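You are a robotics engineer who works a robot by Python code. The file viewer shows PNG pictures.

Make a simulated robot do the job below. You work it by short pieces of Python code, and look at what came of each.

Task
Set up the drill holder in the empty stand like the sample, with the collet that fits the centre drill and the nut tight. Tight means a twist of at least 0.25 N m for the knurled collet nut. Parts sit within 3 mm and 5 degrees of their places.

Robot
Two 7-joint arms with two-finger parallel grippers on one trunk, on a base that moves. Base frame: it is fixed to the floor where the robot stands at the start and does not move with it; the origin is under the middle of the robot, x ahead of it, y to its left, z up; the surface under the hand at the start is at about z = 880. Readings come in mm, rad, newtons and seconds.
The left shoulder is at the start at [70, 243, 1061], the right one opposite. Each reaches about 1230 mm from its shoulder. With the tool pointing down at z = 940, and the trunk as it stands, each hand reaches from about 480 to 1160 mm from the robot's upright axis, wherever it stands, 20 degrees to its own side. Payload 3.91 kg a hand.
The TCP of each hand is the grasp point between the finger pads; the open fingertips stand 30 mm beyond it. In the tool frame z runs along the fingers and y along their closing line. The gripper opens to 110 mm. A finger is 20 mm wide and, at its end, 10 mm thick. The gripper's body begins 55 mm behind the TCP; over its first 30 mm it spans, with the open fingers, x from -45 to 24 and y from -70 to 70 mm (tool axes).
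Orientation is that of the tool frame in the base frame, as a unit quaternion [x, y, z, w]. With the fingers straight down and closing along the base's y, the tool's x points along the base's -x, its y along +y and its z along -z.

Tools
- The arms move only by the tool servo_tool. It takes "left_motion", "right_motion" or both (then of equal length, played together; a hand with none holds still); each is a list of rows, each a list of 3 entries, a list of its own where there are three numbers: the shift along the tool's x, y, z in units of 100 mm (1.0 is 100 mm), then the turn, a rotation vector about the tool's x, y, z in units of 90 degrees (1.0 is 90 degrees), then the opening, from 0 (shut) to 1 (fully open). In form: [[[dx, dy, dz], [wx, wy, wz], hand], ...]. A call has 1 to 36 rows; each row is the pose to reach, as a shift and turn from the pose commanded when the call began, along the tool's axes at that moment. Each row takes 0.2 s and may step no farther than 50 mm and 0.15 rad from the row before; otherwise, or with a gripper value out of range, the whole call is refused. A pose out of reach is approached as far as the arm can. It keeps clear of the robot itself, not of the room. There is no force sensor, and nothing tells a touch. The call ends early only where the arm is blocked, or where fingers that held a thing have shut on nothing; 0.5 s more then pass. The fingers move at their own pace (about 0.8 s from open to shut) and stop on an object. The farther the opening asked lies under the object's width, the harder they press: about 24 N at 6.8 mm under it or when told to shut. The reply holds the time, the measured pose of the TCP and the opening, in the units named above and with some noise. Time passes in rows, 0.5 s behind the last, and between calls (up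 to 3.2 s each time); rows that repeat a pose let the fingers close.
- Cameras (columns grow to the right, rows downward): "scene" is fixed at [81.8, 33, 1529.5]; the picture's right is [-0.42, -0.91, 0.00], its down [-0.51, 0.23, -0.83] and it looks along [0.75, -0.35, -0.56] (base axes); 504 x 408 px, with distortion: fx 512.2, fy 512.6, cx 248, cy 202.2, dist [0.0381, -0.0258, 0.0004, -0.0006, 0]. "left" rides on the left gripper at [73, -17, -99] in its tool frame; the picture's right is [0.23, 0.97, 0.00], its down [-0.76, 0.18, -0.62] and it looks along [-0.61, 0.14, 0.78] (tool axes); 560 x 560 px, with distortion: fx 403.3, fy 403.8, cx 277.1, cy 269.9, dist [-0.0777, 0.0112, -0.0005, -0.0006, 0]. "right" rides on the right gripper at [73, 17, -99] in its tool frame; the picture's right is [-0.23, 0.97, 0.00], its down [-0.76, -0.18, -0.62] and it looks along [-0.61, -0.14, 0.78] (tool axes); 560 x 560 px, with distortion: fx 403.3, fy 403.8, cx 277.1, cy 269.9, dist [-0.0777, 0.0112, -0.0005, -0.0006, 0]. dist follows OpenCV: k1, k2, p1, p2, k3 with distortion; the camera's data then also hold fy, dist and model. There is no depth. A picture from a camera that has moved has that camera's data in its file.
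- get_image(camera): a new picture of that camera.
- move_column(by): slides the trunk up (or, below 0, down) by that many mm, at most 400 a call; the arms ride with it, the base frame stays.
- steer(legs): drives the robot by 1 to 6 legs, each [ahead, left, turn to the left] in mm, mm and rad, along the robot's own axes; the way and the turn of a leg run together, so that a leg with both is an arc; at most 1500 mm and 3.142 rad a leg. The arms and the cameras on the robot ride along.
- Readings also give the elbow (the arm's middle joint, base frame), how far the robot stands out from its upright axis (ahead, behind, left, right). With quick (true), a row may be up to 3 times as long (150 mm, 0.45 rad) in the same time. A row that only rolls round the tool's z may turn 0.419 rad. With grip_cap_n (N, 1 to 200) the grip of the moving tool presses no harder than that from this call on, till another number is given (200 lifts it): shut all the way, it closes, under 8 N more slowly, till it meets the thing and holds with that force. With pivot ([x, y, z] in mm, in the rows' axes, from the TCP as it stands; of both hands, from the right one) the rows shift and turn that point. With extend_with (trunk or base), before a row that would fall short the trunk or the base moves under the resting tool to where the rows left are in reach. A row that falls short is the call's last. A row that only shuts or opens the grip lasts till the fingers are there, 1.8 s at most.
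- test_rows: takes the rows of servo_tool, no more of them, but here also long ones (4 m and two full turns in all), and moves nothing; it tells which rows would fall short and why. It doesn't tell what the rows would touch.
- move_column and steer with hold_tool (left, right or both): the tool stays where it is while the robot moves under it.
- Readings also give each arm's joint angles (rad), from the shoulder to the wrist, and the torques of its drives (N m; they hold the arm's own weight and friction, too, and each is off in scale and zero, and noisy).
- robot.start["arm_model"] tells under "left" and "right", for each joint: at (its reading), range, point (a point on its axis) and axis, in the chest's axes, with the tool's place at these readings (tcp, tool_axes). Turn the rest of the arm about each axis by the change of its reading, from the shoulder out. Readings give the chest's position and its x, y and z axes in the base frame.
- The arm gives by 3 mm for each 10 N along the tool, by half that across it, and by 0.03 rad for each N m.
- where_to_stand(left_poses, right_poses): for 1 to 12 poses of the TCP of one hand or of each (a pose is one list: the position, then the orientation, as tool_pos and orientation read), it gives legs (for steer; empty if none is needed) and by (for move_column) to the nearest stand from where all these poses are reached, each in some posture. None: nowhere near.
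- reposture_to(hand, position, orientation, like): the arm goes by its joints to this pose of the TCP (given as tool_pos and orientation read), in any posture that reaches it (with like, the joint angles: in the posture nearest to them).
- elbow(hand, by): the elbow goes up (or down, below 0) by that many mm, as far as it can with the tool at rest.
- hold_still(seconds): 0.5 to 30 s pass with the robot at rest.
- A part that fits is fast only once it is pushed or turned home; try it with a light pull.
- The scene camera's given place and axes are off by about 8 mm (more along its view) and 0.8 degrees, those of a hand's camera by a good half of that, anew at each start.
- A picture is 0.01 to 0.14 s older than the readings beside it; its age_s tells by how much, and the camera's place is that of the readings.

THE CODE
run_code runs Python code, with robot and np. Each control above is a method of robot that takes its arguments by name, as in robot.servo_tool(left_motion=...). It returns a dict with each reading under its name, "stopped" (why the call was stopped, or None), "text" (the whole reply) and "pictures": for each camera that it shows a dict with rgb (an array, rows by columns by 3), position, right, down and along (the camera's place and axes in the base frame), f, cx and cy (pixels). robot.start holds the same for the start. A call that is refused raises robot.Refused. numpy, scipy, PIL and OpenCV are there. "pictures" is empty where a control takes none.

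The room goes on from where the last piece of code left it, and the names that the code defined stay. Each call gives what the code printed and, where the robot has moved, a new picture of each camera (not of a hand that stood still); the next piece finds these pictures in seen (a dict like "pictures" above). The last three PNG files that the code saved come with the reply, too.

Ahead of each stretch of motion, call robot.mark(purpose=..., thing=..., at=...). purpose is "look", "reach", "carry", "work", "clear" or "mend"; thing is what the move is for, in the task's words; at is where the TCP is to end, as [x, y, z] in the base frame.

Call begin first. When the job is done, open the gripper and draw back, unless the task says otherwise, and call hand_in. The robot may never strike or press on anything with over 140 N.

Request:
begin()

```text
The code runs in /workdir/runs/start0.
time: 0.0
left_tool_pos: [840.4, 3.8, 1179.0]
left_orientation: [0.0, 1.0, 0.001, 0.0]
left_gripper_width: 110.1
left_joint angles: [1.777, 0.347, -1.269, 1.365, -1.452, 1.965, -2.072]
left_joint torques: [75.64, 0.25, 20.68, -1.24, 0.15, -0.02, 0.16]
left_elbow: [578.3, 393.4, 1176.6]
right_tool_pos: [659.3, -595.2, 1173.1]
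right_orientation: [0.0, 1.0, 0.0, 0.0]
right_gripper_width: 110.1
right_joint angles: [-0.204, 2.098, 0.363, 1.7, 2.093, -1.611, 0.293]
right_joint torques: [21.74, 52.33, 24.9, -11.67, 0.09, 0.01, 0.4]
right_elbow: [159.3, -702.9, 1330.9]
trunk travel left (down, up): [-506.0, 434.0]
robot x, y, heading: [-0.0, -0.2, -0.001]
stands out: [903.0, 270.0, 483.0, 801.0]
chest position: [10.4, -3.1, 1058.9]
chest axes: [[1.0, 0.0, -0.009], [0.0, 1.0, 0.0035], [0.009, -0.0035, 1.0]]
at 0 s; pictures: scene, right, left
```

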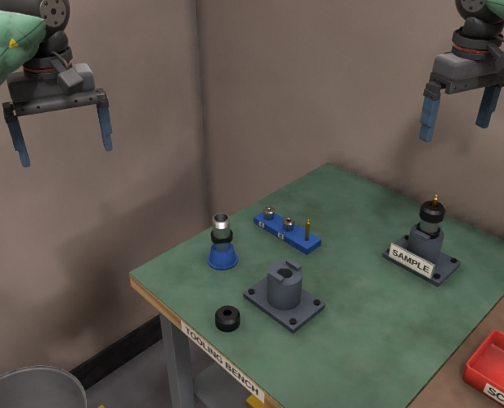

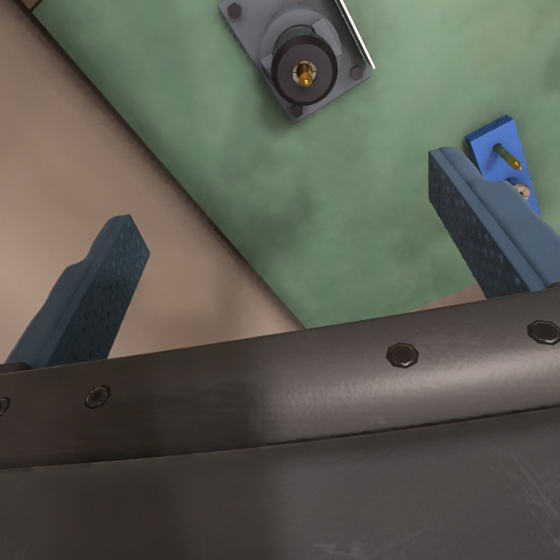

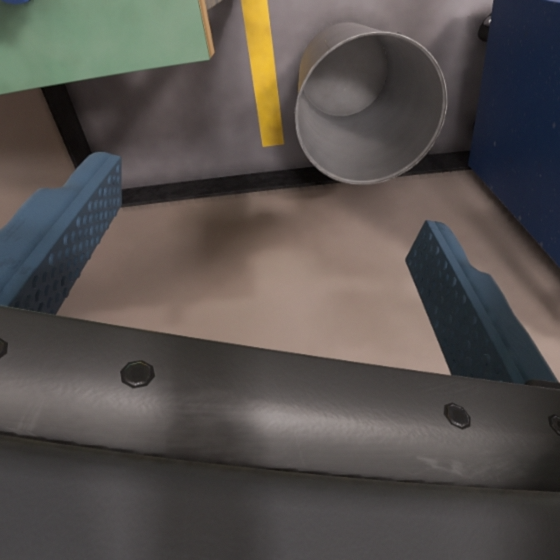

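```python
from PIL import Image
import cv2
print(robot.start.keys())
for k,v in robot.start['pictures'].items():
    print(k, {a:(b if a!='rgb' else b.shape) for a,b in v.items()})
print(robot.start['arm_model'])
def crop(p, box, s, name):
    im=Image.fromarray(p['rgb'] if isinstance(p,dict) else p).crop(box)
    im=im.resize((int(im.width*s),int(im.height*s)),Image.BICUBIC); im.save(name)
P0=robot.start['pictures']
crop(P0['scene'],(190,185,350,345),6,'a.png')
crop(P0['scene'],(370,180,480,300),8,'b.png')
crop(P0['right'],(200,0,560,230),3,'c.png')
```

```text
dict_keys(['stopped', 'text', 'time', 'left_tool_pos', 'left_orientation', 'left_gripper_width', 'left_joint angles', 'left_joint torques', 'left_elbow', 'right_tool_pos', 'right_orientation', 'right_gripper_width', 'right_joint angles', 'right_joint torques', 'right_elbow', 'trunk travel left (down, up)', 'robot x, y, heading', 'stands out', 'chest position', 'chest axes', 'pictures', 'arm_model'])
scene {'position': array([  81.8,   33. , 1529.5]), 'right': array([-0.4171, -0.9088,  0.    ]), 'down': array([-0.5063,  0.2324, -0.8305]), 'along': array([ 0.7548, -0.3464, -0.5571]), 'f': 512.2, 'cx': 248.0, 'cy': 202.2, 'fy': 512.6, 'dist': array([ 0.0381, -0.0258,  0.0004, -0.0006,  0.    ]), 'model': 'radial', 'age_s': 0.027, 'rgb': (408, 504, 3)}
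right {'position': array([ 586.8, -577.1, 1272.3]), 'right': array([2.266e-01, 9.740e-01, 1.000e-04]), 'down': array([ 0.7618, -0.1773,  0.6231]), 'along': array([ 0.607 , -0.1411, -0.7821]), 'f': 403.3, 'cx': 277.1, 'cy': 269.9, 'fy': 403.8, 'dist': array([-0.0777,  0.0112, -0.0005, -0.0006,  0.    ]), 'model': 'radial', 'age_s': 0.029, 'rgb': (560, 560, 3)}
left {'position': array([ 768.3,  -14.6, 1277.2]), 'right': array([-0.2283,  0.9735,  0.002 ]), 'down': array([0.7611, 0.1772, 0.624 ]), 'along': array([ 0.6072,  0.1441, -0.7814]), 'f': 403.3, 'cx': 277.1, 'cy': 269.9, 'fy': 403.8, 'dist': array([-0.0777,  0.0112, -0.0005, -0.0006,  0.    ]), 'model': 'radial', 'age_s': 0.038, 'rgb': (560, 560, 3)}
{'left': {'at': [1.77675, 0.34732, -1.2692, 1.36502, -1.45211, 1.96454, -2.07083], 'range': [[-1.15192, 2.96706], [-0.40143, 2.56563], [-2.56563, 2.56563], [0.03491, 2.51327], [-2.86234, 2.86234], [-2.00713, 2.00713], [-3.00197, 3.00197]], 'point': [[60.4, 159.6, 0.7], [60.4, 246.2, 0.4], [209.5, 301.6, 32.8], [566.7, 397.4, 121.7], [667.8, 287.5, 189.4], [816.0, 13.2, 323.8], [816.9, 12.9, 268.8]], 'axis': [[0.0, -1.0, 0.0035], [-0.2133, 0.0034, 0.977], [-0.9187, -0.341, -0.1994], [0.3024, -0.2825, -0.9103], [-0.4365, 0.808, -0.3957], [0.8772, 0.4799, 0.0124], [-0.0172, 0.0056, 0.9998]], 'slides': [False, False, False, False, False, False, False], 'tcp': [819.3, 12.1, 133.8], 'tool_axes': [[-0.9999, -0.0005, -0.0172], [-0.0004, 1.0, -0.0056], [0.0172, -0.0056, -0.9998]]}, 'right': {'at': [-0.20403, 2.09719, 0.36303, 1.70047, 2.09248, -1.61024, 0.29287], 'range': [[-1.15192, 2.96706], [-0.40143, 2.56563], [-2.56563, 2.56563], [0.03491, 2.51327], [-2.86234, 2.86234], [-2.00713, 2.00713], [-3.00197, 3.00197]], 'point': [[60.4, -152.1, 1.8], [60.4, -238.8, 2.1], [76.2, -378.8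, 82.6], [149.3, -698.8, 274.8], [310.2, -683.6, 302.2], [634.7, -585.5, 320.7], [635.7, -585.9, 265.7]], 'axis': [[0.0, -1.0, 0.0035], [-0.9811, 0.0007, 0.1937], [0.0973, -0.8629, 0.4959], [-0.1917, 0.4727, 0.8601], [0.9558, 0.2888, 0.0543], [0.2887, -0.9574, 0.0111], [0.0174, -0.0063, -0.9998]], 'slides': [False, False, False, False, False, False, False], 'tcp': [638.0, -586.7, 130.7], 'tool_axes': [[-0.9998, -0.0001, -0.0174], [0.0, 1.0, -0.0063], [0.0174, -0.0063, -0.9998]]}}
at 0 s; pictures: a.png, b.png, c.png
```

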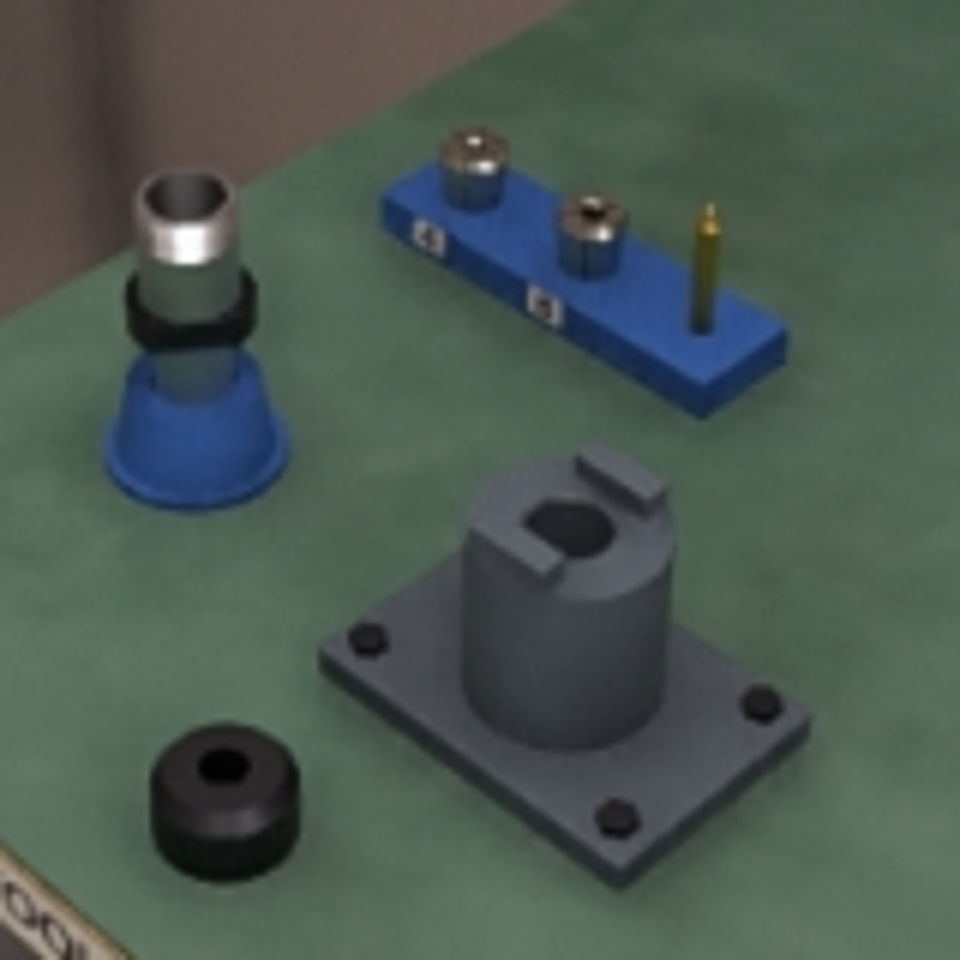

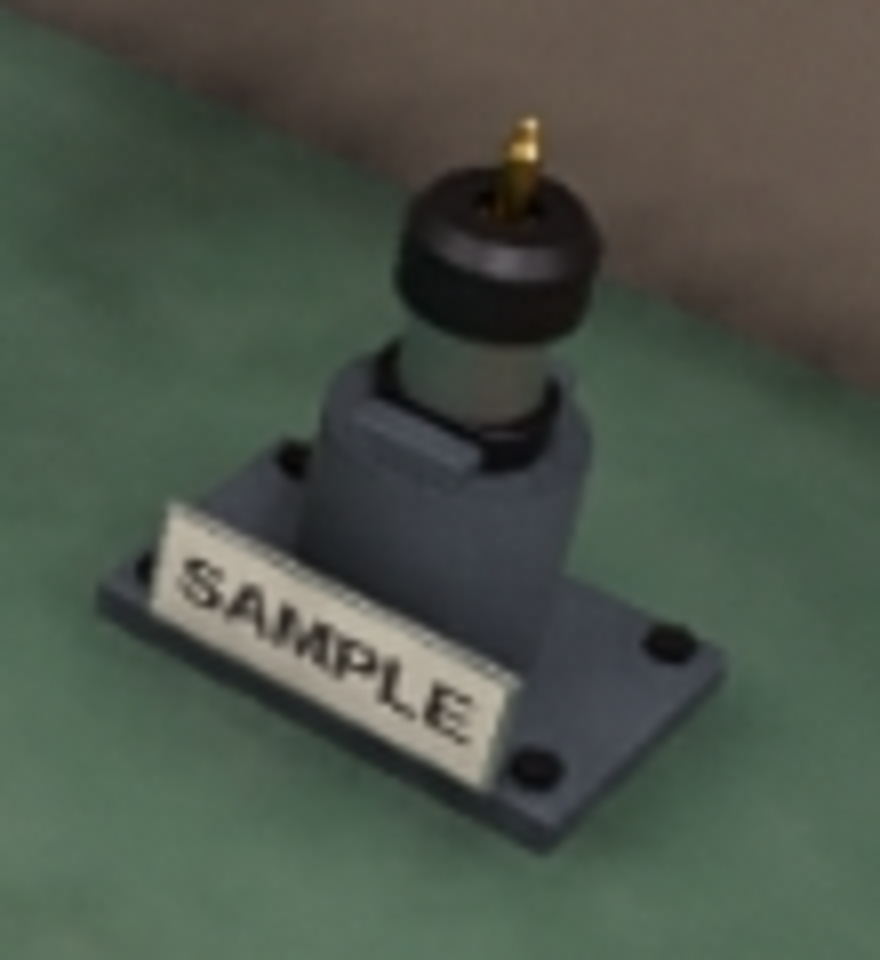

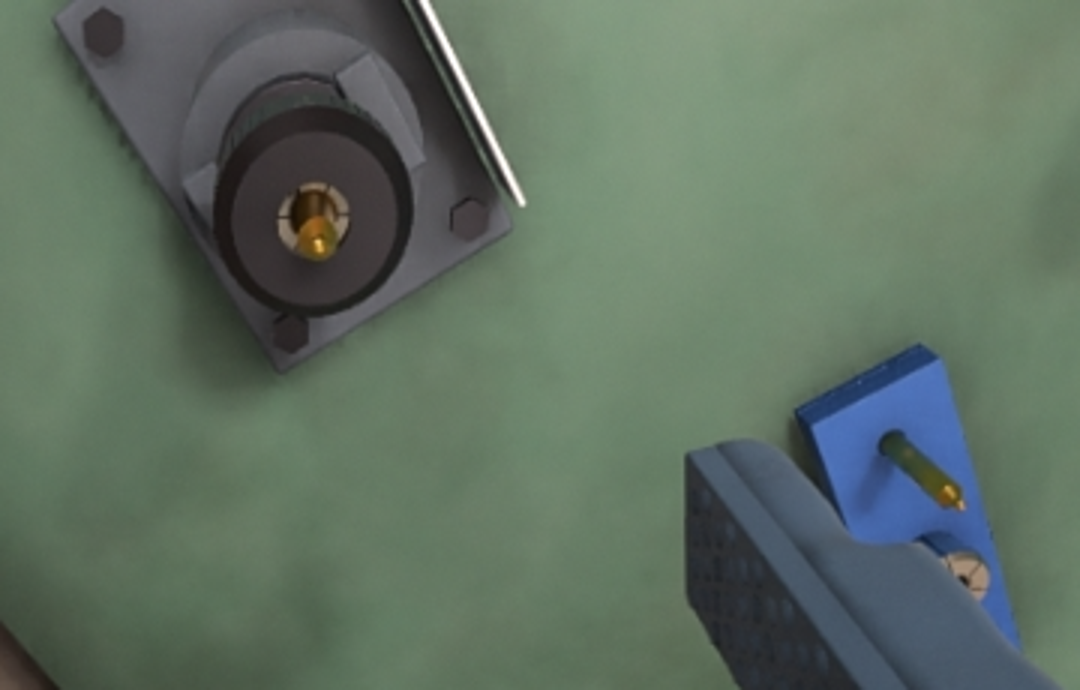

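```python
from scipy.spatial.transform import Rotation as Rot
from scipy.optimize import least_squares
np.set_printoptions(precision=2, suppress=True, linewidth=160)
def Kof(p): return np.array([[p['f'],0,p['cx']],[0,p['fy'],p['cy']],[0,0,1.]])
def Rof(p): return np.array([p['right'],p['down'],p['along']]).T
def ray(p,u,v):
    n=cv2.undistortPointsIter(np.array([[[u,v]]],float),Kof(p),np.array(p['dist']),None,None,(3,50,1e-9))[0,0]
    d=Rof(p)@np.array([n[0],n[1],1.]); return np.array(p['position']),d/np.linalg.norm(d)
def atz(p,u,v,z):
    o,d=ray(p,u,v); return o+d*(z-o[2])/d[2]
def proj(p,X):
    X=np.atleast_2d(np.array(X,float)); c=(X-p['position'])@Rof(p)
    uv,_=cv2.projectPoints(c,np.zeros(3),np.zeros(3),Kof(p),np.array(p['dist'])); return uv[:,0]
def tri(obs):
    A=np.zeros((3,3));b=np.zeros(3);rs=[]
    for p,u,v in obs:
        o,d=ray(p,u,v);M=np.eye(3)-np.outer(d,d);A+=M;b+=M@o;rs.append((o,M))
    X=np.linalg.solve(A,b); return X,[round(float(np.linalg.norm(M@(X-o))),2) for o,M in rs]
def avg(cam,n=6):
    ps=[robot.get_image(camera=cam) for i in range(n)]
    qs=[r['pictures'][cam] for r in ps]
    p=dict(qs[-1]); p['rgb']=np.mean([q['rgb'] for q in qs],0).round().astype(np.uint8)
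    for k in ['position','right','down','along']: p[k]=np.mean([q[k] for q in qs],0)
    p['reads']=[{k:v for k,v in r.items() if k not in('pictures','text')} for r in ps]
    return p
S0=avg('scene',8); R0=avg('right',8)
print(R0['reads'][-1]); print(R0['reads'][0])
crop(S0,(190,185,350,345),6,'a.png')
crop(S0,(245,195,330,260),12,'b.png')
crop(R0,(440,100,560,220),8,'c.png')
```

```text
{'stopped': None, 'taken': ''}
{'stopped': None, 'taken': ''}
at 0 s; pictures: a.png, b.png, c.png
```

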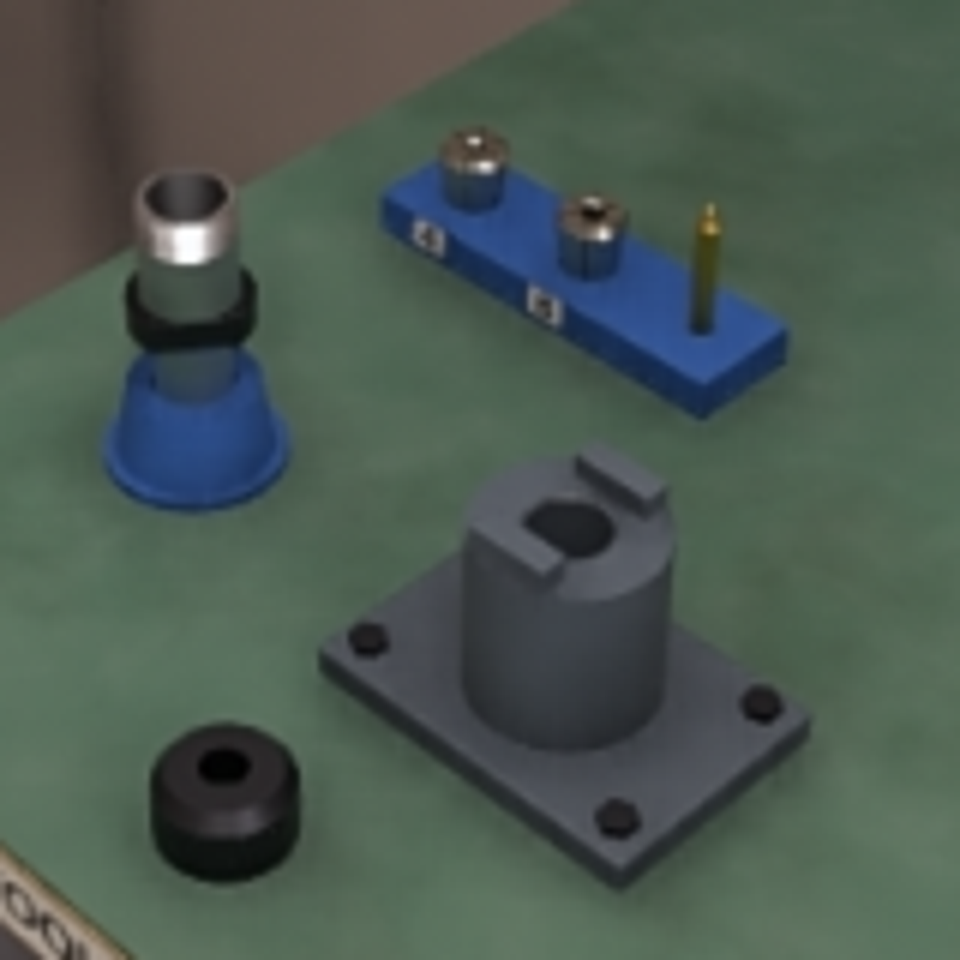

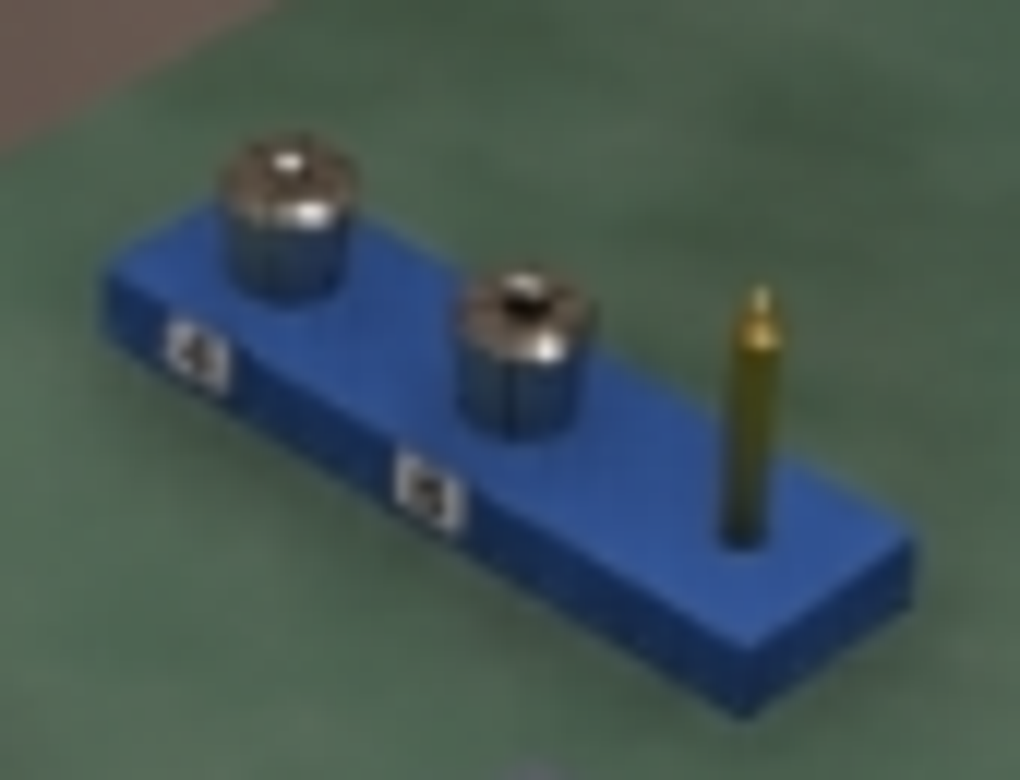

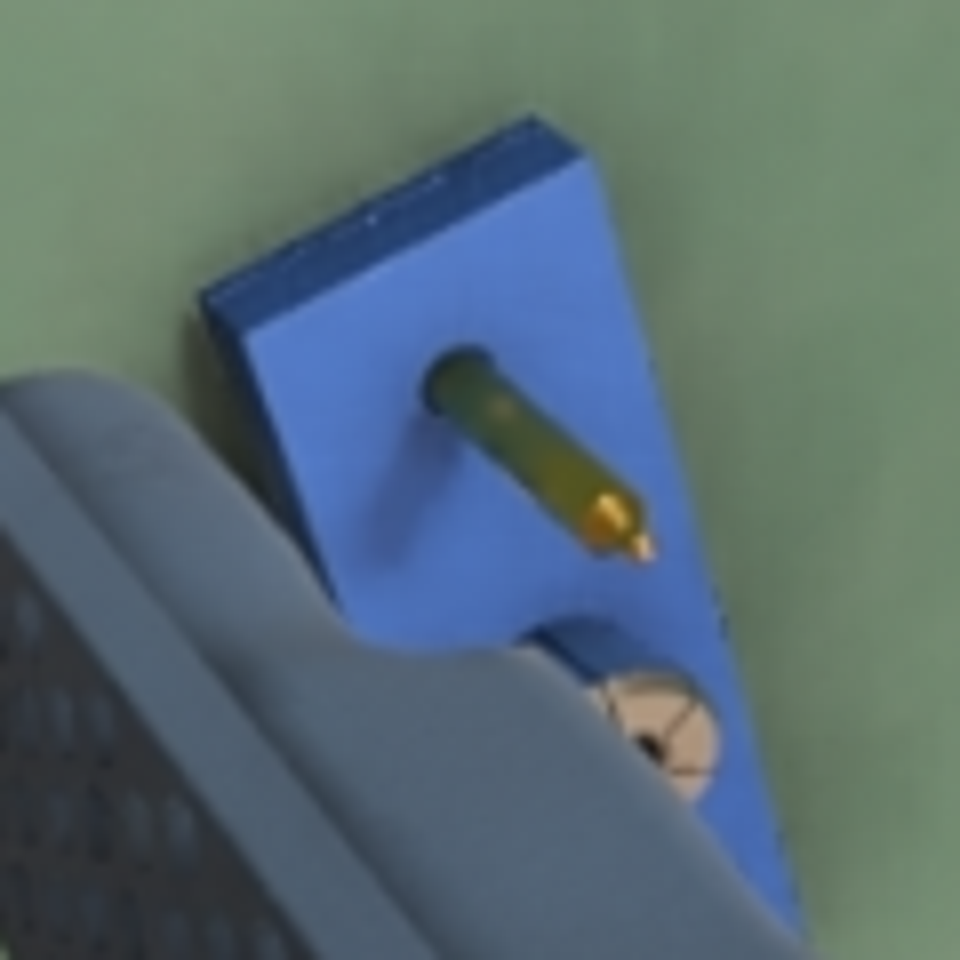

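```python
def U(x0,y0,s): return lambda X,Y:(x0+X/s-0.5,y0+Y/s-0.5)
a=U(190,185,6); b=U(245,195,12); c=U(440,100,8); sb=U(370,180,8); rc=U(200,0,3)
print('drill tip',tri([(S0,*b(762,288)),(R0,*c(650,555))]))
print('drill base',tri([(S0,*b(742,535)),(R0,*c(458,381))]))
print('rack c1 top',tri([(S0,*b(750,650)),(R0,*c(590,157))]))
print('rack c1 bot',tri([(S0,*b(745,722)),(R0,*c(535,112))]))
print('rack c2 top',tri([(S0,*b(918,535)),(R0,*c(245,337))]))
print('rack c2 bot',tri([(S0,*b(912,603)),(R0,*c(198,295))]))
print('collet mid',tri([(S0,*b(526,303)),(R0,*c(648,748))]))
print('sample tip',tri([(S0,*sb(530,118)),(R0,*rc(318,245))]))
print('sample nut top',tri([(S0,*sb(510,207)),(R0,*rc(313,221))]))
print('sample plate corner',tri([(S0,*sb(97,592)),(R0,*rc(512,226))]))
print('sample plate corner',tri([(S0,*sb(727,655)),(R0,*rc(55,20))]))
for n,(X,Y),z in [('stand pl',(318,650),888),('stand pl',(620,868),888),('stand pl',(812,715),888),('stand pl b',(620,890),880),('nut base',(225,835),880),('cup base',(197,450),882)]:
    print(n,atz(S0,*a(X,Y),z))
for z in range(900,1000,10):
    print(z,atz(S0,*a(570,528),z),atz(S0,*a(187,195),z),atz(S0,*a(224,765),z))
```

```text
drill tip (array([ 768.11, -406.67,  954.3 ]), [4.34, 4.34])
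drill base (array([ 768.47, -406.18,  904.22]), [4.85, 4.85])
rack c1 top (array([ 743.62, -392.82,  903.07]), [5.39, 5.39])
rack c1 bot (array([ 743.16, -392.62,  888.37]), [5.38, 5.38])
rack c2 top (array([ 757.08, -432.51,  904.08]), [5.38, 5.38])
rack c2 bot (array([ 757.34, -432.72,  889.47]), [5.44, 5.44])
collet mid (array([ 810.75, -388.66,  928.02]), [3.47, 3.47])
sample tip (array([ 637.38, -577.99, 1040.18]), [6.61, 6.61])
sample nut top (array([ 637.96, -578.2 , 1016.43]), [7.24, 7.24])
sample plate corner (array([ 679.26, -519.85,  895.39]), [6.68, 6.68])
sample plate corner (array([ 598.08, -635.71,  895.66]), [8.85, 8.85])
stand pl [ 692.43 -236.49  888.  ]
stand pl [ 581.11 -277.02  888.  ]
stand pl [ 608.77 -355.37  888.  ]
stand pl b [ 580.42 -277.07  880.  ]
nut base [ 644.01 -186.24  880.  ]
cup base [ 798.31 -240.94  882.  ]
900 [ 697.08 -322.88  900.  ] [ 907.78 -282.48  900.  ] [ 650.57 -189.16  900.  ]
910 [ 687.31 -317.22  910.  ] [ 894.66 -277.47  910.  ] [ 641.54 -185.63  910.  ]
920 [ 677.53 -311.57  920.  ] [ 881.54 -272.45  920.  ] [ 632.5 -182.1  920. ]
930 [ 667.76 -305.92  930.  ] [ 868.42 -267.44  930.  ] [ 623.47 -178.58  930.  ]
940 [ 657.98 -300.26  940.  ] [ 855.3  -262.43  940.  ] [ 614.43 -175.05  940.  ]
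950 [ 648.21 -294.61  950.  ] [ 842.18 -257.42  950.  ] [ 605.4  -171.52  950.  ]
960 [ 638.44 -288.96  960.  ] [ 829.05 -252.41  960.  ] [ 596.36 -167.99  960.  ]
970 [ 628.66 -283.3   970.  ] [ 815.93 -247.4   970.  ] [ 587.33 -164.46  970.  ]
980 [ 618.89 -277.65  980.  ] [ 802.81 -242.38  980.  ] [ 578.29 -160.93  980.  ]
990 [ 609.11 -272.    990.  ] [ 789.69 -237.37  990.  ] [ 569.26 -157.4   990.  ]
at 0 s; pictures: none, as the robot has not moved
```

```python
def cropg(p,box,s,name,g=0.55):
    im=(255*(p['rgb']/255.)**g).astype(np.uint8); crop(im,box,s,name)
cropg(S0,(200,205,245,275),14,'a.png')
cropg(R0,(250,0,360,120),8,'b.png',0.7)
cropg(S0,(258,250,312,315),14,'c.png',0.7)
```

```text
at 0 s; pictures: a.png, b.png, c.png
```

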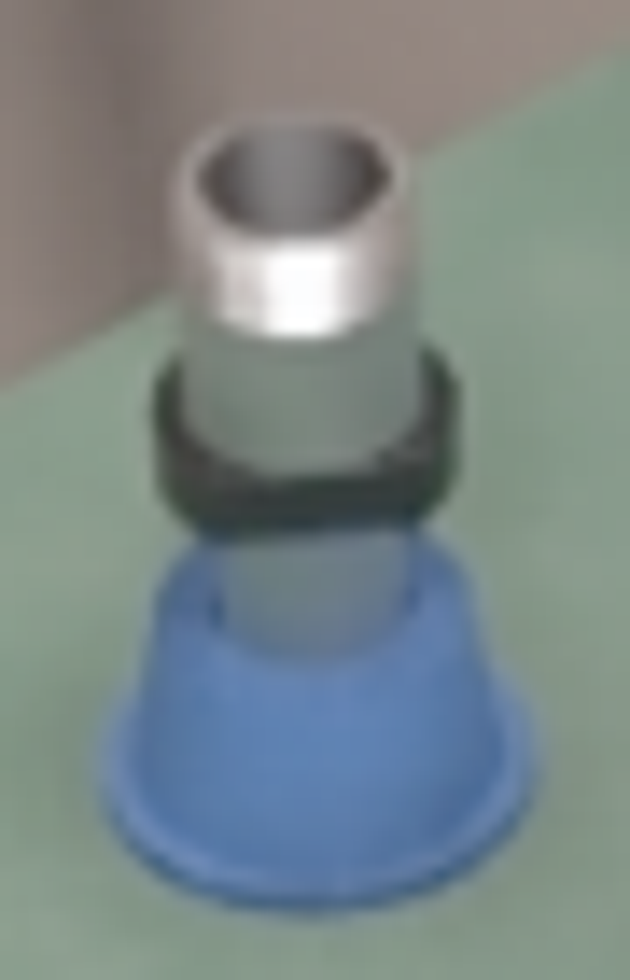

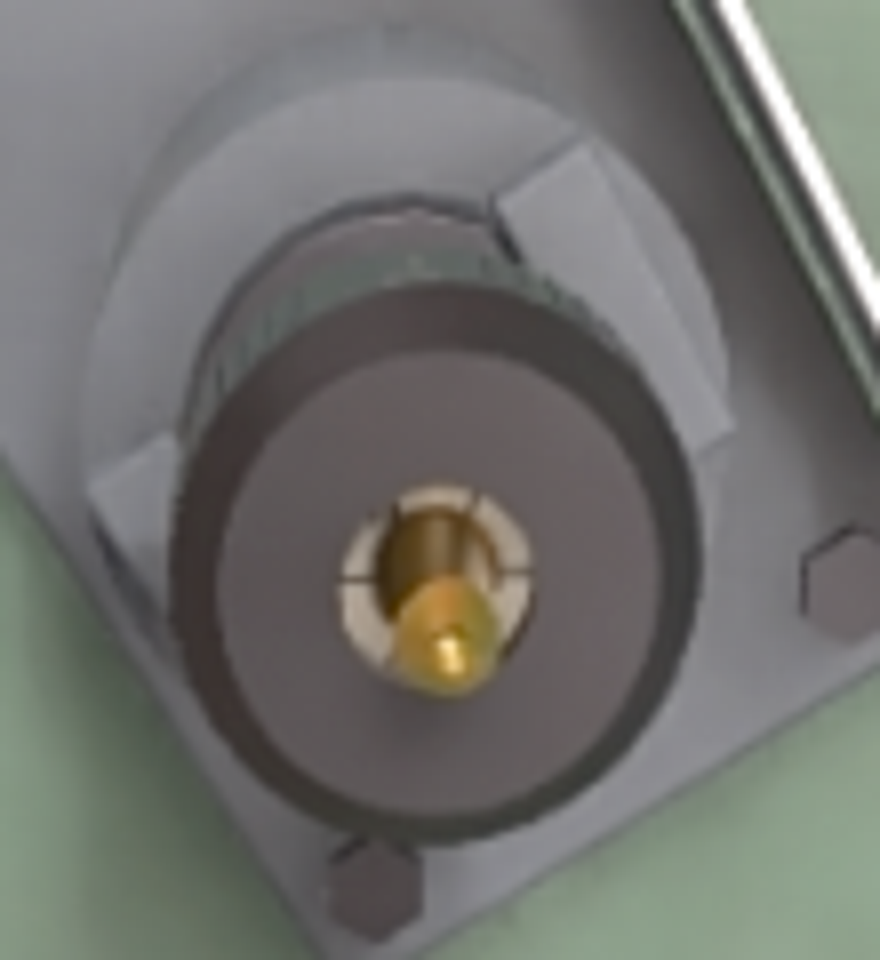

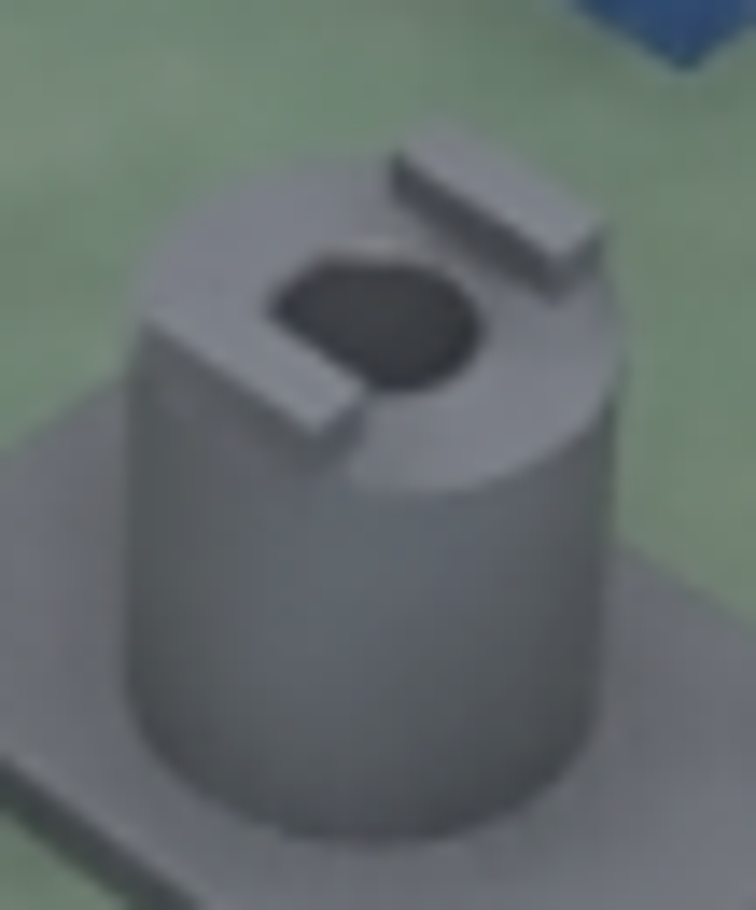

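```python
from scipy.interpolate import PchipInterpolator
RD=Rot.from_quat([0,1,0,0])
def RY(deg): return Rot.from_euler('z',deg,degrees=True)*RD
cmd={'p':np.array(robot.start['right_tool_pos'],float),'R':RD,'g':1.0}
LOG=[]
def rows_for(poses):
    Ri=cmd['R'].inv()
    return [[(Ri.apply(np.array(p)-cmd['p'])/100).tolist(),((Ri*R).as_rotvec()/(np.pi/2)).tolist(),float(np.clip(g,0,1))] for p,R,g in poses]
def show(r):
    R=Rot.from_quat(r['right_orientation']); e=(R*cmd['R'].inv()).as_rotvec(degrees=True)
    print('t',r['time'],'stop',r['stopped'],'pos',r['right_tool_pos'],'err',np.array(r['right_tool_pos'])-cmd['p'],'roterr',e,'w',r['right_gripper_width'])
    print('   q',r['right_joint angles'],'tau',r['right_joint torques'],'chest',r['chest position'])
def play(poses,quiet=False,**kw):
    r=robot.servo_tool(right_motion=rows_for(poses),**kw)
    p,R,g=poses[-1]; cmd.update(p=np.array(p,float),R=R,g=g); LOG.append((dict(cmd),r))
    if not quiet: show(r)
    if r['stopped']: print(r['text'])
    return r
def path(pts,R=None,g=None,vmax=40,wmax=0.13,nmin=2,rspan=(0,1),gspan=(0,1),blend=0):
    P=np.array([cmd['p']]+[np.array(p,float) for p in pts]); R=cmd['R'] if R is None else R; g=cmd['g'] if g is None else g
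    D=[P[0]]
    for i in range(1,len(P)-1):
        u=P[i-1]-P[i];v=P[i+1]-P[i];lu=np.linalg.norm(u);lv=np.linalg.norm(v)
        A=P[i]+u/lu*min(blend,lu/2);B=P[i]+v/lv*min(blend,lv/2)
        for t in np.linspace(0,1,12): D.append((1-t)**2*A+2*t*(1-t)*P[i]+t*t*B)
    D.append(P[-1]);D=np.array(D);s=np.r_[0,np.cumsum(np.linalg.norm(np.diff(D,axis=0),axis=1)+1e-9)]
    rv=(R*cmd['R'].inv()).as_rotvec()
    for n in range(nmin,37):
        t=np.arange(n+1)/n; f=0.4*t+0.6*(3*t*t-2*t**3)
        fr=np.clip((f-rspan[0])/(rspan[1]-rspan[0]),0,1)
        if np.diff(f).max()*s[-1]<=vmax and np.diff(fr).max()*np.linalg.norm(rv)<=wmax: break
    fg=np.clip((f-gspan[0])/(gspan[1]-gspan[0]),0,1)
    return [(np.array([np.interp(f[i]*s[-1],s,D[:,k]) for k in range(3)]),Rot.from_rotvec(rv*fr[i])*cmd['R'],cmd['g']+(g-cmd['g'])*fg[i]) for i in range(1,n+1)]
h=U(200,205,14)
A=atz(S0,*h(210,540),940);B=atz(S0,*h(410,523),940);print(A,B,np.degrees(np.arctan2(*(A-B)[1::-1])))
print(robot.test_rows(right_motion=rows_for([((675,-360,1130),RY(20),1),((798,-242,1090),RY(25),1),((798,-242,990),RY(25),1),((798,-242,1090),RY(25),1),((645,-293,1090),RY(-35),1),((645,-293,990),RY(-35),1)]))['text'])
robot.mark(purpose='reach',thing='drill holder',at=[798,-242,990])
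r=play(path([(675,-360,1130)],RY(20)))
R1=avg('right',6); S1=avg('scene',4)
crop(R1,(0,0,560,340),2,'a.png')
```

```text
[ 783.32 -220.93  940.  ] [ 775.63 -246.28  940.  ] 73.12293075372095
every row is in reach
t 2.8 stop None pos [673.7, -357.8, 1134.0] err [-1.3  2.2  4. ] roterr [ 0.13 -0.09 -0.19] w 110.1
   q [-0.405, 2.306, 0.576, 1.915, 2.213, -1.391, 0.3] tau [26.56, 32.99, 23.2, -14.5, -0.01, -0.14, 0.38] chest [10.0, -2.0, 1059.0]
at 3 s; pictures: scene, right, a.png
```

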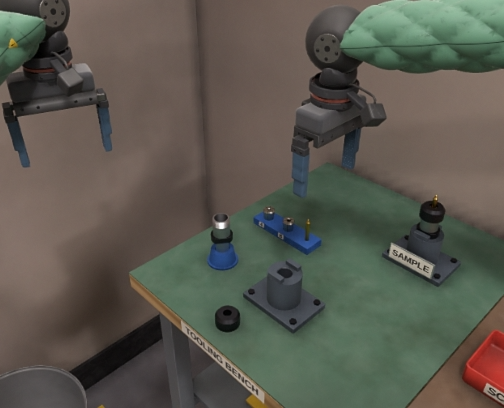

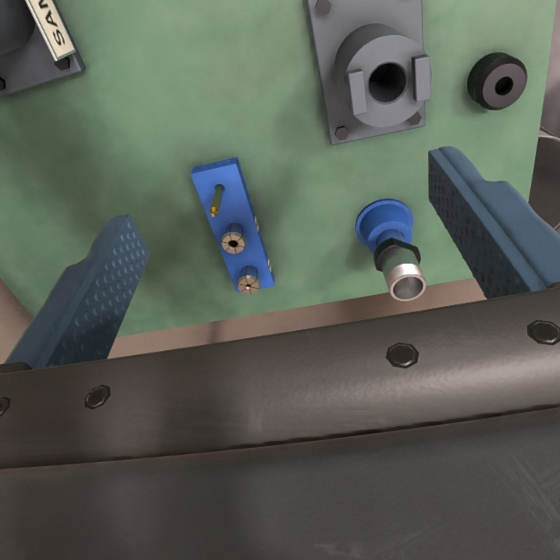

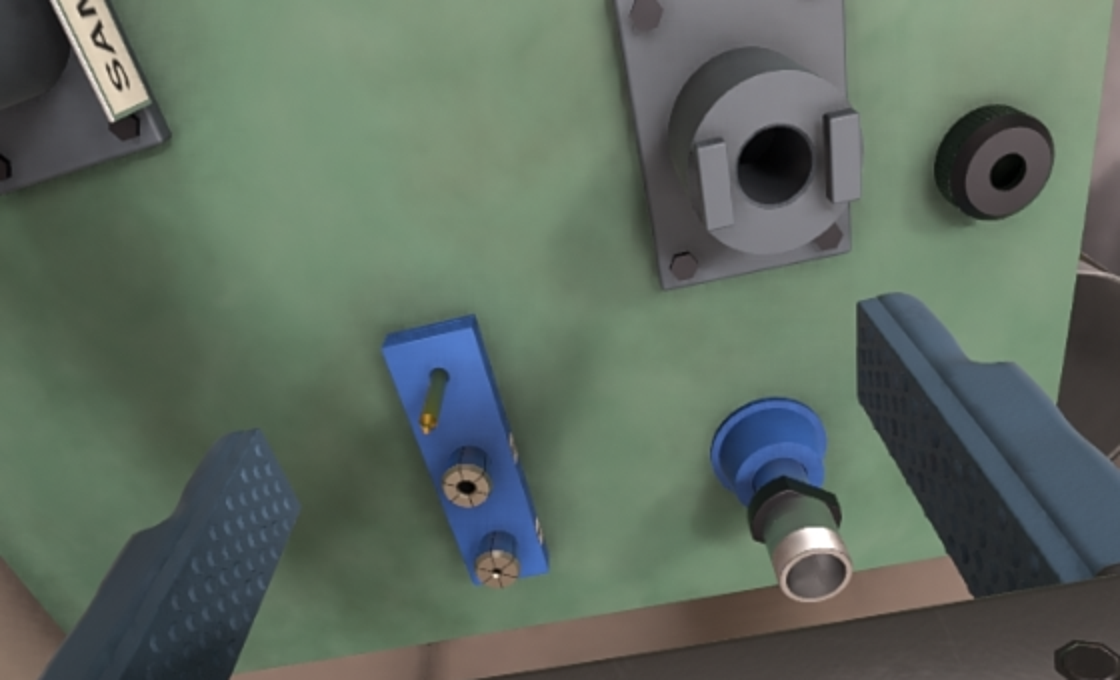

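```python
print(r['text']); print(r['pictures'].keys())
for rr in [robot.start,r]:
  if 'right' in rr['pictures']:
    p=rr['pictures']['right']; Rt=Rot.from_quat(rr['right_orientation'])
    print(p['position'],Rt.inv().apply(p['position']-rr['right_tool_pos'])); print(np.round(Rt.inv().as_matrix()@Rof(p),4).tolist())
print(R1['position'],seen['right']['position'])
for i in range(3):
    q=robot.get_image(camera='right'); print(q['text'],q['pictures']['right']['position'],q['pictures']['right']['along'].tolist(),q['pictures']['right']['age_s'])
cropg(R1,(300,0,450,150),6,'a.png',0.7)
cropg(R1,(180,150,290,300),6,'b.png',0.7)
cropg(R1,(345,190,440,310),8,'c.png',0.6)
```

```text
time: 2.8
left_tool_pos: [840.0, 4.3, 1178.9]
left_orientation: [0.0, 1.0, 0.001, -0.001]
left_gripper_width: 110.1
left_joint angles: [1.777, 0.346, -1.269, 1.367, -1.452, 1.967, -2.068]
left_joint torques: [75.16, 0.82, 19.53, -2.56, -0.08, 0.45, 0.18]
left_elbow: [578.3, 393.4, 1176.6]
right_tool_pos: [673.7, -357.8, 1134.0]
right_orientation: [-0.172, 0.985, 0.001, 0.001]
right_gripper_width: 110.1
right_joint angles: [-0.405, 2.306, 0.576, 1.915, 2.213, -1.391, 0.3]
right_joint torques: [26.56, 32.99, 23.2, -14.5, -0.01, -0.14, 0.38]
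right_elbow: [248.1, -630.2, 1398.8]
right joints allow a turn about the tool's z of: [2.793, -3.491]
trunk travel left (down, up): [-506.0, 434.0]
robot x, y, heading: [-0.0, -0.2, -0.001]
stands out: [903.0, 270.0, 484.0, 734.0]
chest position: [10.0, -2.0, 1059.0]
chest axes: [[1.0, 0.0001, -0.0096], [0.0, 1.0, 0.0023], [0.0096, -0.0023, 1.0]]
dict_keys([])
[ 586.8 -577.1 1272.3] [ 72.5  18.1 -99.2]
[[-0.2266, -0.7618, -0.607], [0.974, -0.1773, -0.1411], [-0.0001, -0.6231, 0.7821]]
[ 599.3 -365.8 1232.8] [ 599.3 -365.8 1232.8]
taken [ 599.3 -365.8 1232.8] [0.6201, 0.0762, -0.7807] 0.029
taken [ 599.3 -365.8 1232.8] [0.6201, 0.0762, -0.7807] 0.029
taken [ 599.3 -365.8 1232.8] [0.6201, 0.0762, -0.7807] 0.029
at 3 s; pictures: a.png, b.png, c.png
```

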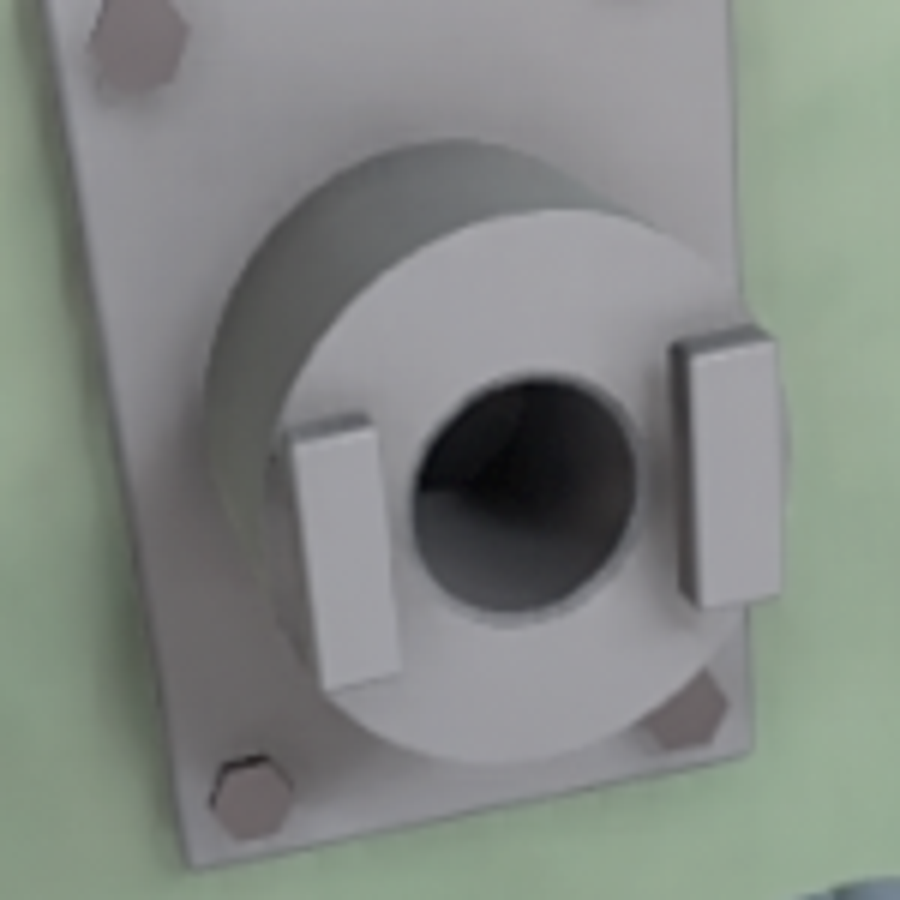

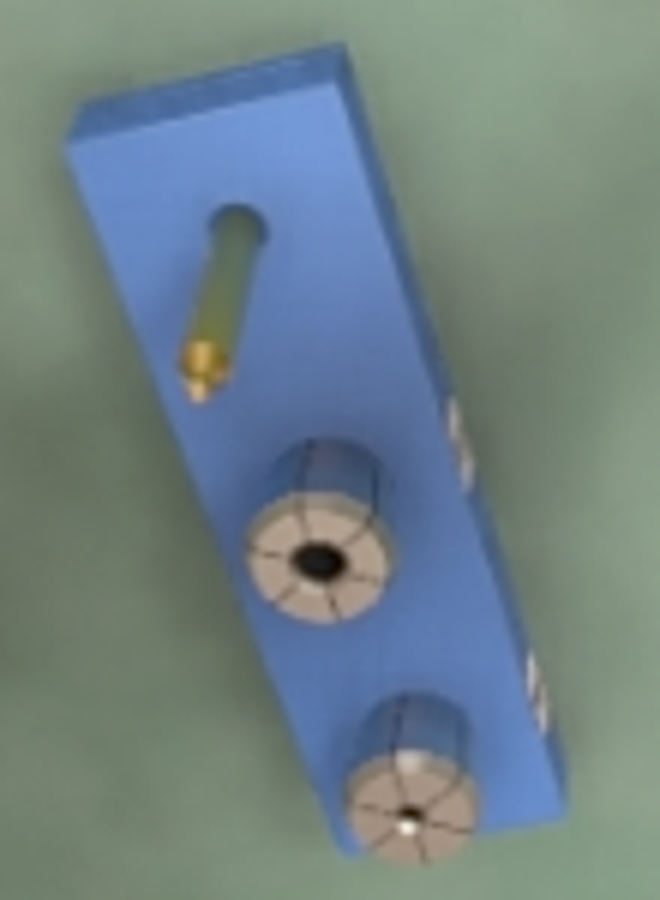

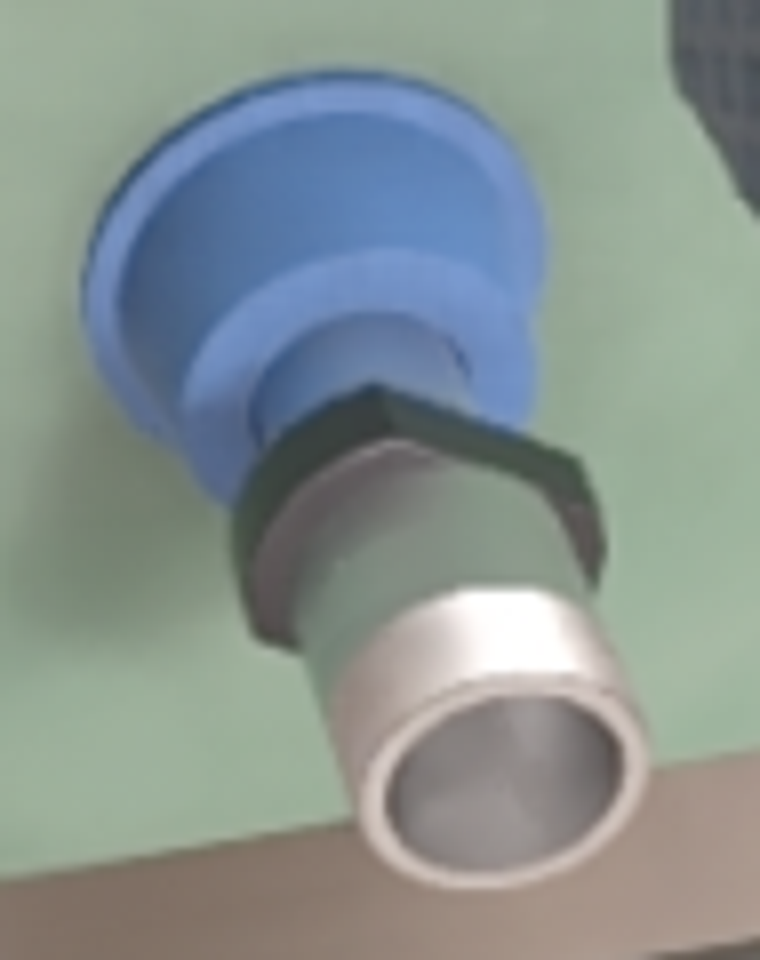

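```python
Rtc=np.array([[-0.2266,-0.7618,-0.607],[0.974,-0.1773,-0.1411],[0,-0.6231,0.7821]])
az=np.arctan2(17,73); 
Rtc=Rot.from_matrix(Rtc).as_matrix(); ttc=np.array([73,17,-99.])
def tool_of(p):
    Rw=Rot.from_matrix(Rof(p)).as_matrix()@Rtc.T; return np.array(p['position'])-Rw@ttc,Rw
IM={'S0':S0,'R0':R0,'R1':R1}
a1=U(300,0,6);b1=U(180,150,6);c1=U(345,190,8);s1=U(258,250,14);r0=U(250,0,8);f1=U(0,0,2)
PT={
'dtip':{'S0':b(762,288),'R0':c(650,555),'R1':b1(197,397)},
'dbase':{'S0':b(742,535),'R0':c(458,381),'R1':b1(238,230)},
'rk1t':{'S0':b(750,650),'R0':c(590,157),'R1':b1(335,82)},
'rk1b':{'S0':b(745,722),'R0':c(535,112),'R1':b1(345,41)},
'rk2t':{'S0':b(918,535),'R0':c(245,337),'R1':b1(65,145)},
'rk2b':{'S0':b(912,603),'R0':c(198,295),'R1':b1(82,103)},
'rk3t':{'S0':b(100,272),'R1':b1(562,818)},
'col8':{'S0':b(526,303),'R1':b1(319,563)},
'col4':{'S0':b(290,172),'R1':b1(412,815)},
'stip':{'S0':sb(530,118),'R0':r0(450,660)},
'snut':{'S0':sb(510,207),'R0':r0(436,586)},
'spl':{'S0':sb(97,592),'R0':rc(512,226),'R1':f1(164,143)},
'spl2':{'S0':sb(727,655),'R0':rc(55,20)},
'hole':{'S0':s1(375,318),'R1':a1(526,497)},
'lugA1':{'S0':s1(558,262),'R1':a1(376,427)},
'lugA2':{'S0':s1(392,152),'R1':a1(402,673)},
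'lugB1':{'S0':s1(368,388),'R1':a1(691,356)},
'lugB3':{'S0':s1(315,433),'R1':a1(775,339)},
'pl1':{'S0':a(318,650),'R1':a1(752,752)},
'htop':{'S0':h(294,178),'R1':c1(505,782)},
'ntop':{'S0':a(224,765),'R1':f1(1008,172)},
}
cal={'h':np.zeros(6),'s':np.zeros(6)}
def cor(p,k=None,cal_=None,d=None):
    cal_=cal_ or cal; k=k or ('s' if p['f']>500 else 'h'); v=cal_[k]; q=dict(p)
    if k=='s': R=Rot.from_rotvec(v[3:]).as_matrix()@Rot.from_matrix(Rof(p)).as_matrix(); q['position']=p['position']+v[:3]
    else:
        t,Rw=tool_of(p)
        if d is not None: t=t+d[:3]; Rw=Rot.from_rotvec(d[3:]).as_matrix()@Rw
        R=Rw@Rot.from_rotvec(v[3:]).as_matrix()@Rtc; q['position']=t+Rw@(ttc+v[:3])
    q['right'],q['down'],q['along']=R.T; return q
names=list(PT)
X0=np.array([tri([(IM[i],*uv) for i,uv in PT[n].items()])[0] for n in names])
def res(x):
    cl={'h':x[:6],'s':x[6:12]}; C={i:cor(IM[i],cal_=cl) for i in IM}; X=x[12:].reshape(-1,3); o=[]
    for n,Xn in zip(names,X):
        for i,uv in PT[n].items(): o+=list((proj(C[i],Xn)[0]-uv)/0.4)
    return np.r_[o,x[:3]/2.5,x[3:6]/0.005,x[6:9]/6,x[9:12]/0.009]
s=least_squares(res,np.r_[np.zeros(12),X0.ravel()],loss='soft_l1',x_scale='jac')
cal={'h':s.x[:6],'s':s.x[6:12]}; print(s.x[:3],np.degrees(s.x[3:6]),s.x[6:9],np.degrees(s.x[9:12]),np.sqrt(np.mean(s.fun**2)))
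XP=dict(zip(names,s.x[12:].reshape(-1,3)))
for n in names: print(n,XP[n],[np.round(proj(cor(IM[i]),XP[n])[0]-uv,1).tolist() for i,uv in PT[n].items()])
cropg(R1,(410,130,560,310),5,'a.png',0.6)
cropg(R1,(0,200,170,380),5,'b.png',0.6)
```

```text
[ 0.16  0.24 -0.55] [ 0.27 -0.12  0.03] [ 7.73  4.76 -3.59] [ 0.34 -0.09  0.3 ] 0.4150509390156668
dtip [ 779.95 -399.03  943.04] [[0.0, 0.1], [0.0, -0.1], [-0.0, 0.1]]
dbase [ 780.33 -399.05  892.22] [[0.1, 0.0], [0.0, 0.1], [0.0, -0.0]]
rk1t [ 754.3  -385.36  891.9 ] [[-0.1, -0.1], [-0.1, -0.2], [0.0, 0.2]]
rk1b [ 754.03 -385.15  876.77] [[-0.1, -0.0], [0.0, 0.0], [-0.1, -0.0]]
rk2t [ 769.09 -425.95  891.76] [[-0.1, -0.1], [-0.0, -0.0], [0.0, -0.0]]
rk2b [ 769.37 -426.07  876.44] [[-0.1, 0.1], [0.0, -0.2], [-0.2, 0.2]]
rk3t [ 897.66 -335.1   889.29] [[-0.1, -0.1], [-0.0, -0.0]]
col8 [ 826.5  -382.13  914.54] [[0.1, 0.1], [0.0, 0.1]]
col4 [ 878.7  -363.37  914.08] [[0.1, 0.1], [0.0, 0.1]]
stip [ 646.57 -575.   1029.62] [[0.2, 0.1], [0.1, 0.1]]
snut [ 646.71 -574.86 1006.09] [[0.0, 0.0], [0.0, 0.0]]
spl [ 689.63 -515.83  883.74] [[0.1, -0.3], [-0.0, 0.8], [0.2, -0.9]]
spl2 [ 605.93 -633.06  886.54] [[-0.1, -0.0], [-0.1, -0.0]]
hole [ 658.61 -283.6   945.73] [[0.2, 0.1], [0.1, 0.1]]
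lugA1 [ 652.18 -303.87  952.75] [[-0.2, -0.1], [-0.0, -0.1]]
lugA2 [ 677.56 -294.84  953.55] [[-0.2, -0.1], [-0.0, -0.1]]
lugB1 [ 640.32 -272.31  954.1 ] [[0.0, 0.0], [0.0, 0.0]]
lugB3 [ 637.5  -263.51  953.01] [[-0.2, -0.1], [-0.0, -0.1]]
pl1 [ 700.86 -224.02  885.7 ] [[-0.0, -0.0], [-0.0, -0.0]]
htop [ 809.25 -229.21  977.86] [[0.1, 0.2], [0.0, 0.1]]
ntop [ 656.74 -176.53  899.92] [[0.1, 0.1], [0.0, 0.0]]
at 3 s; pictures: a.png, b.png
```

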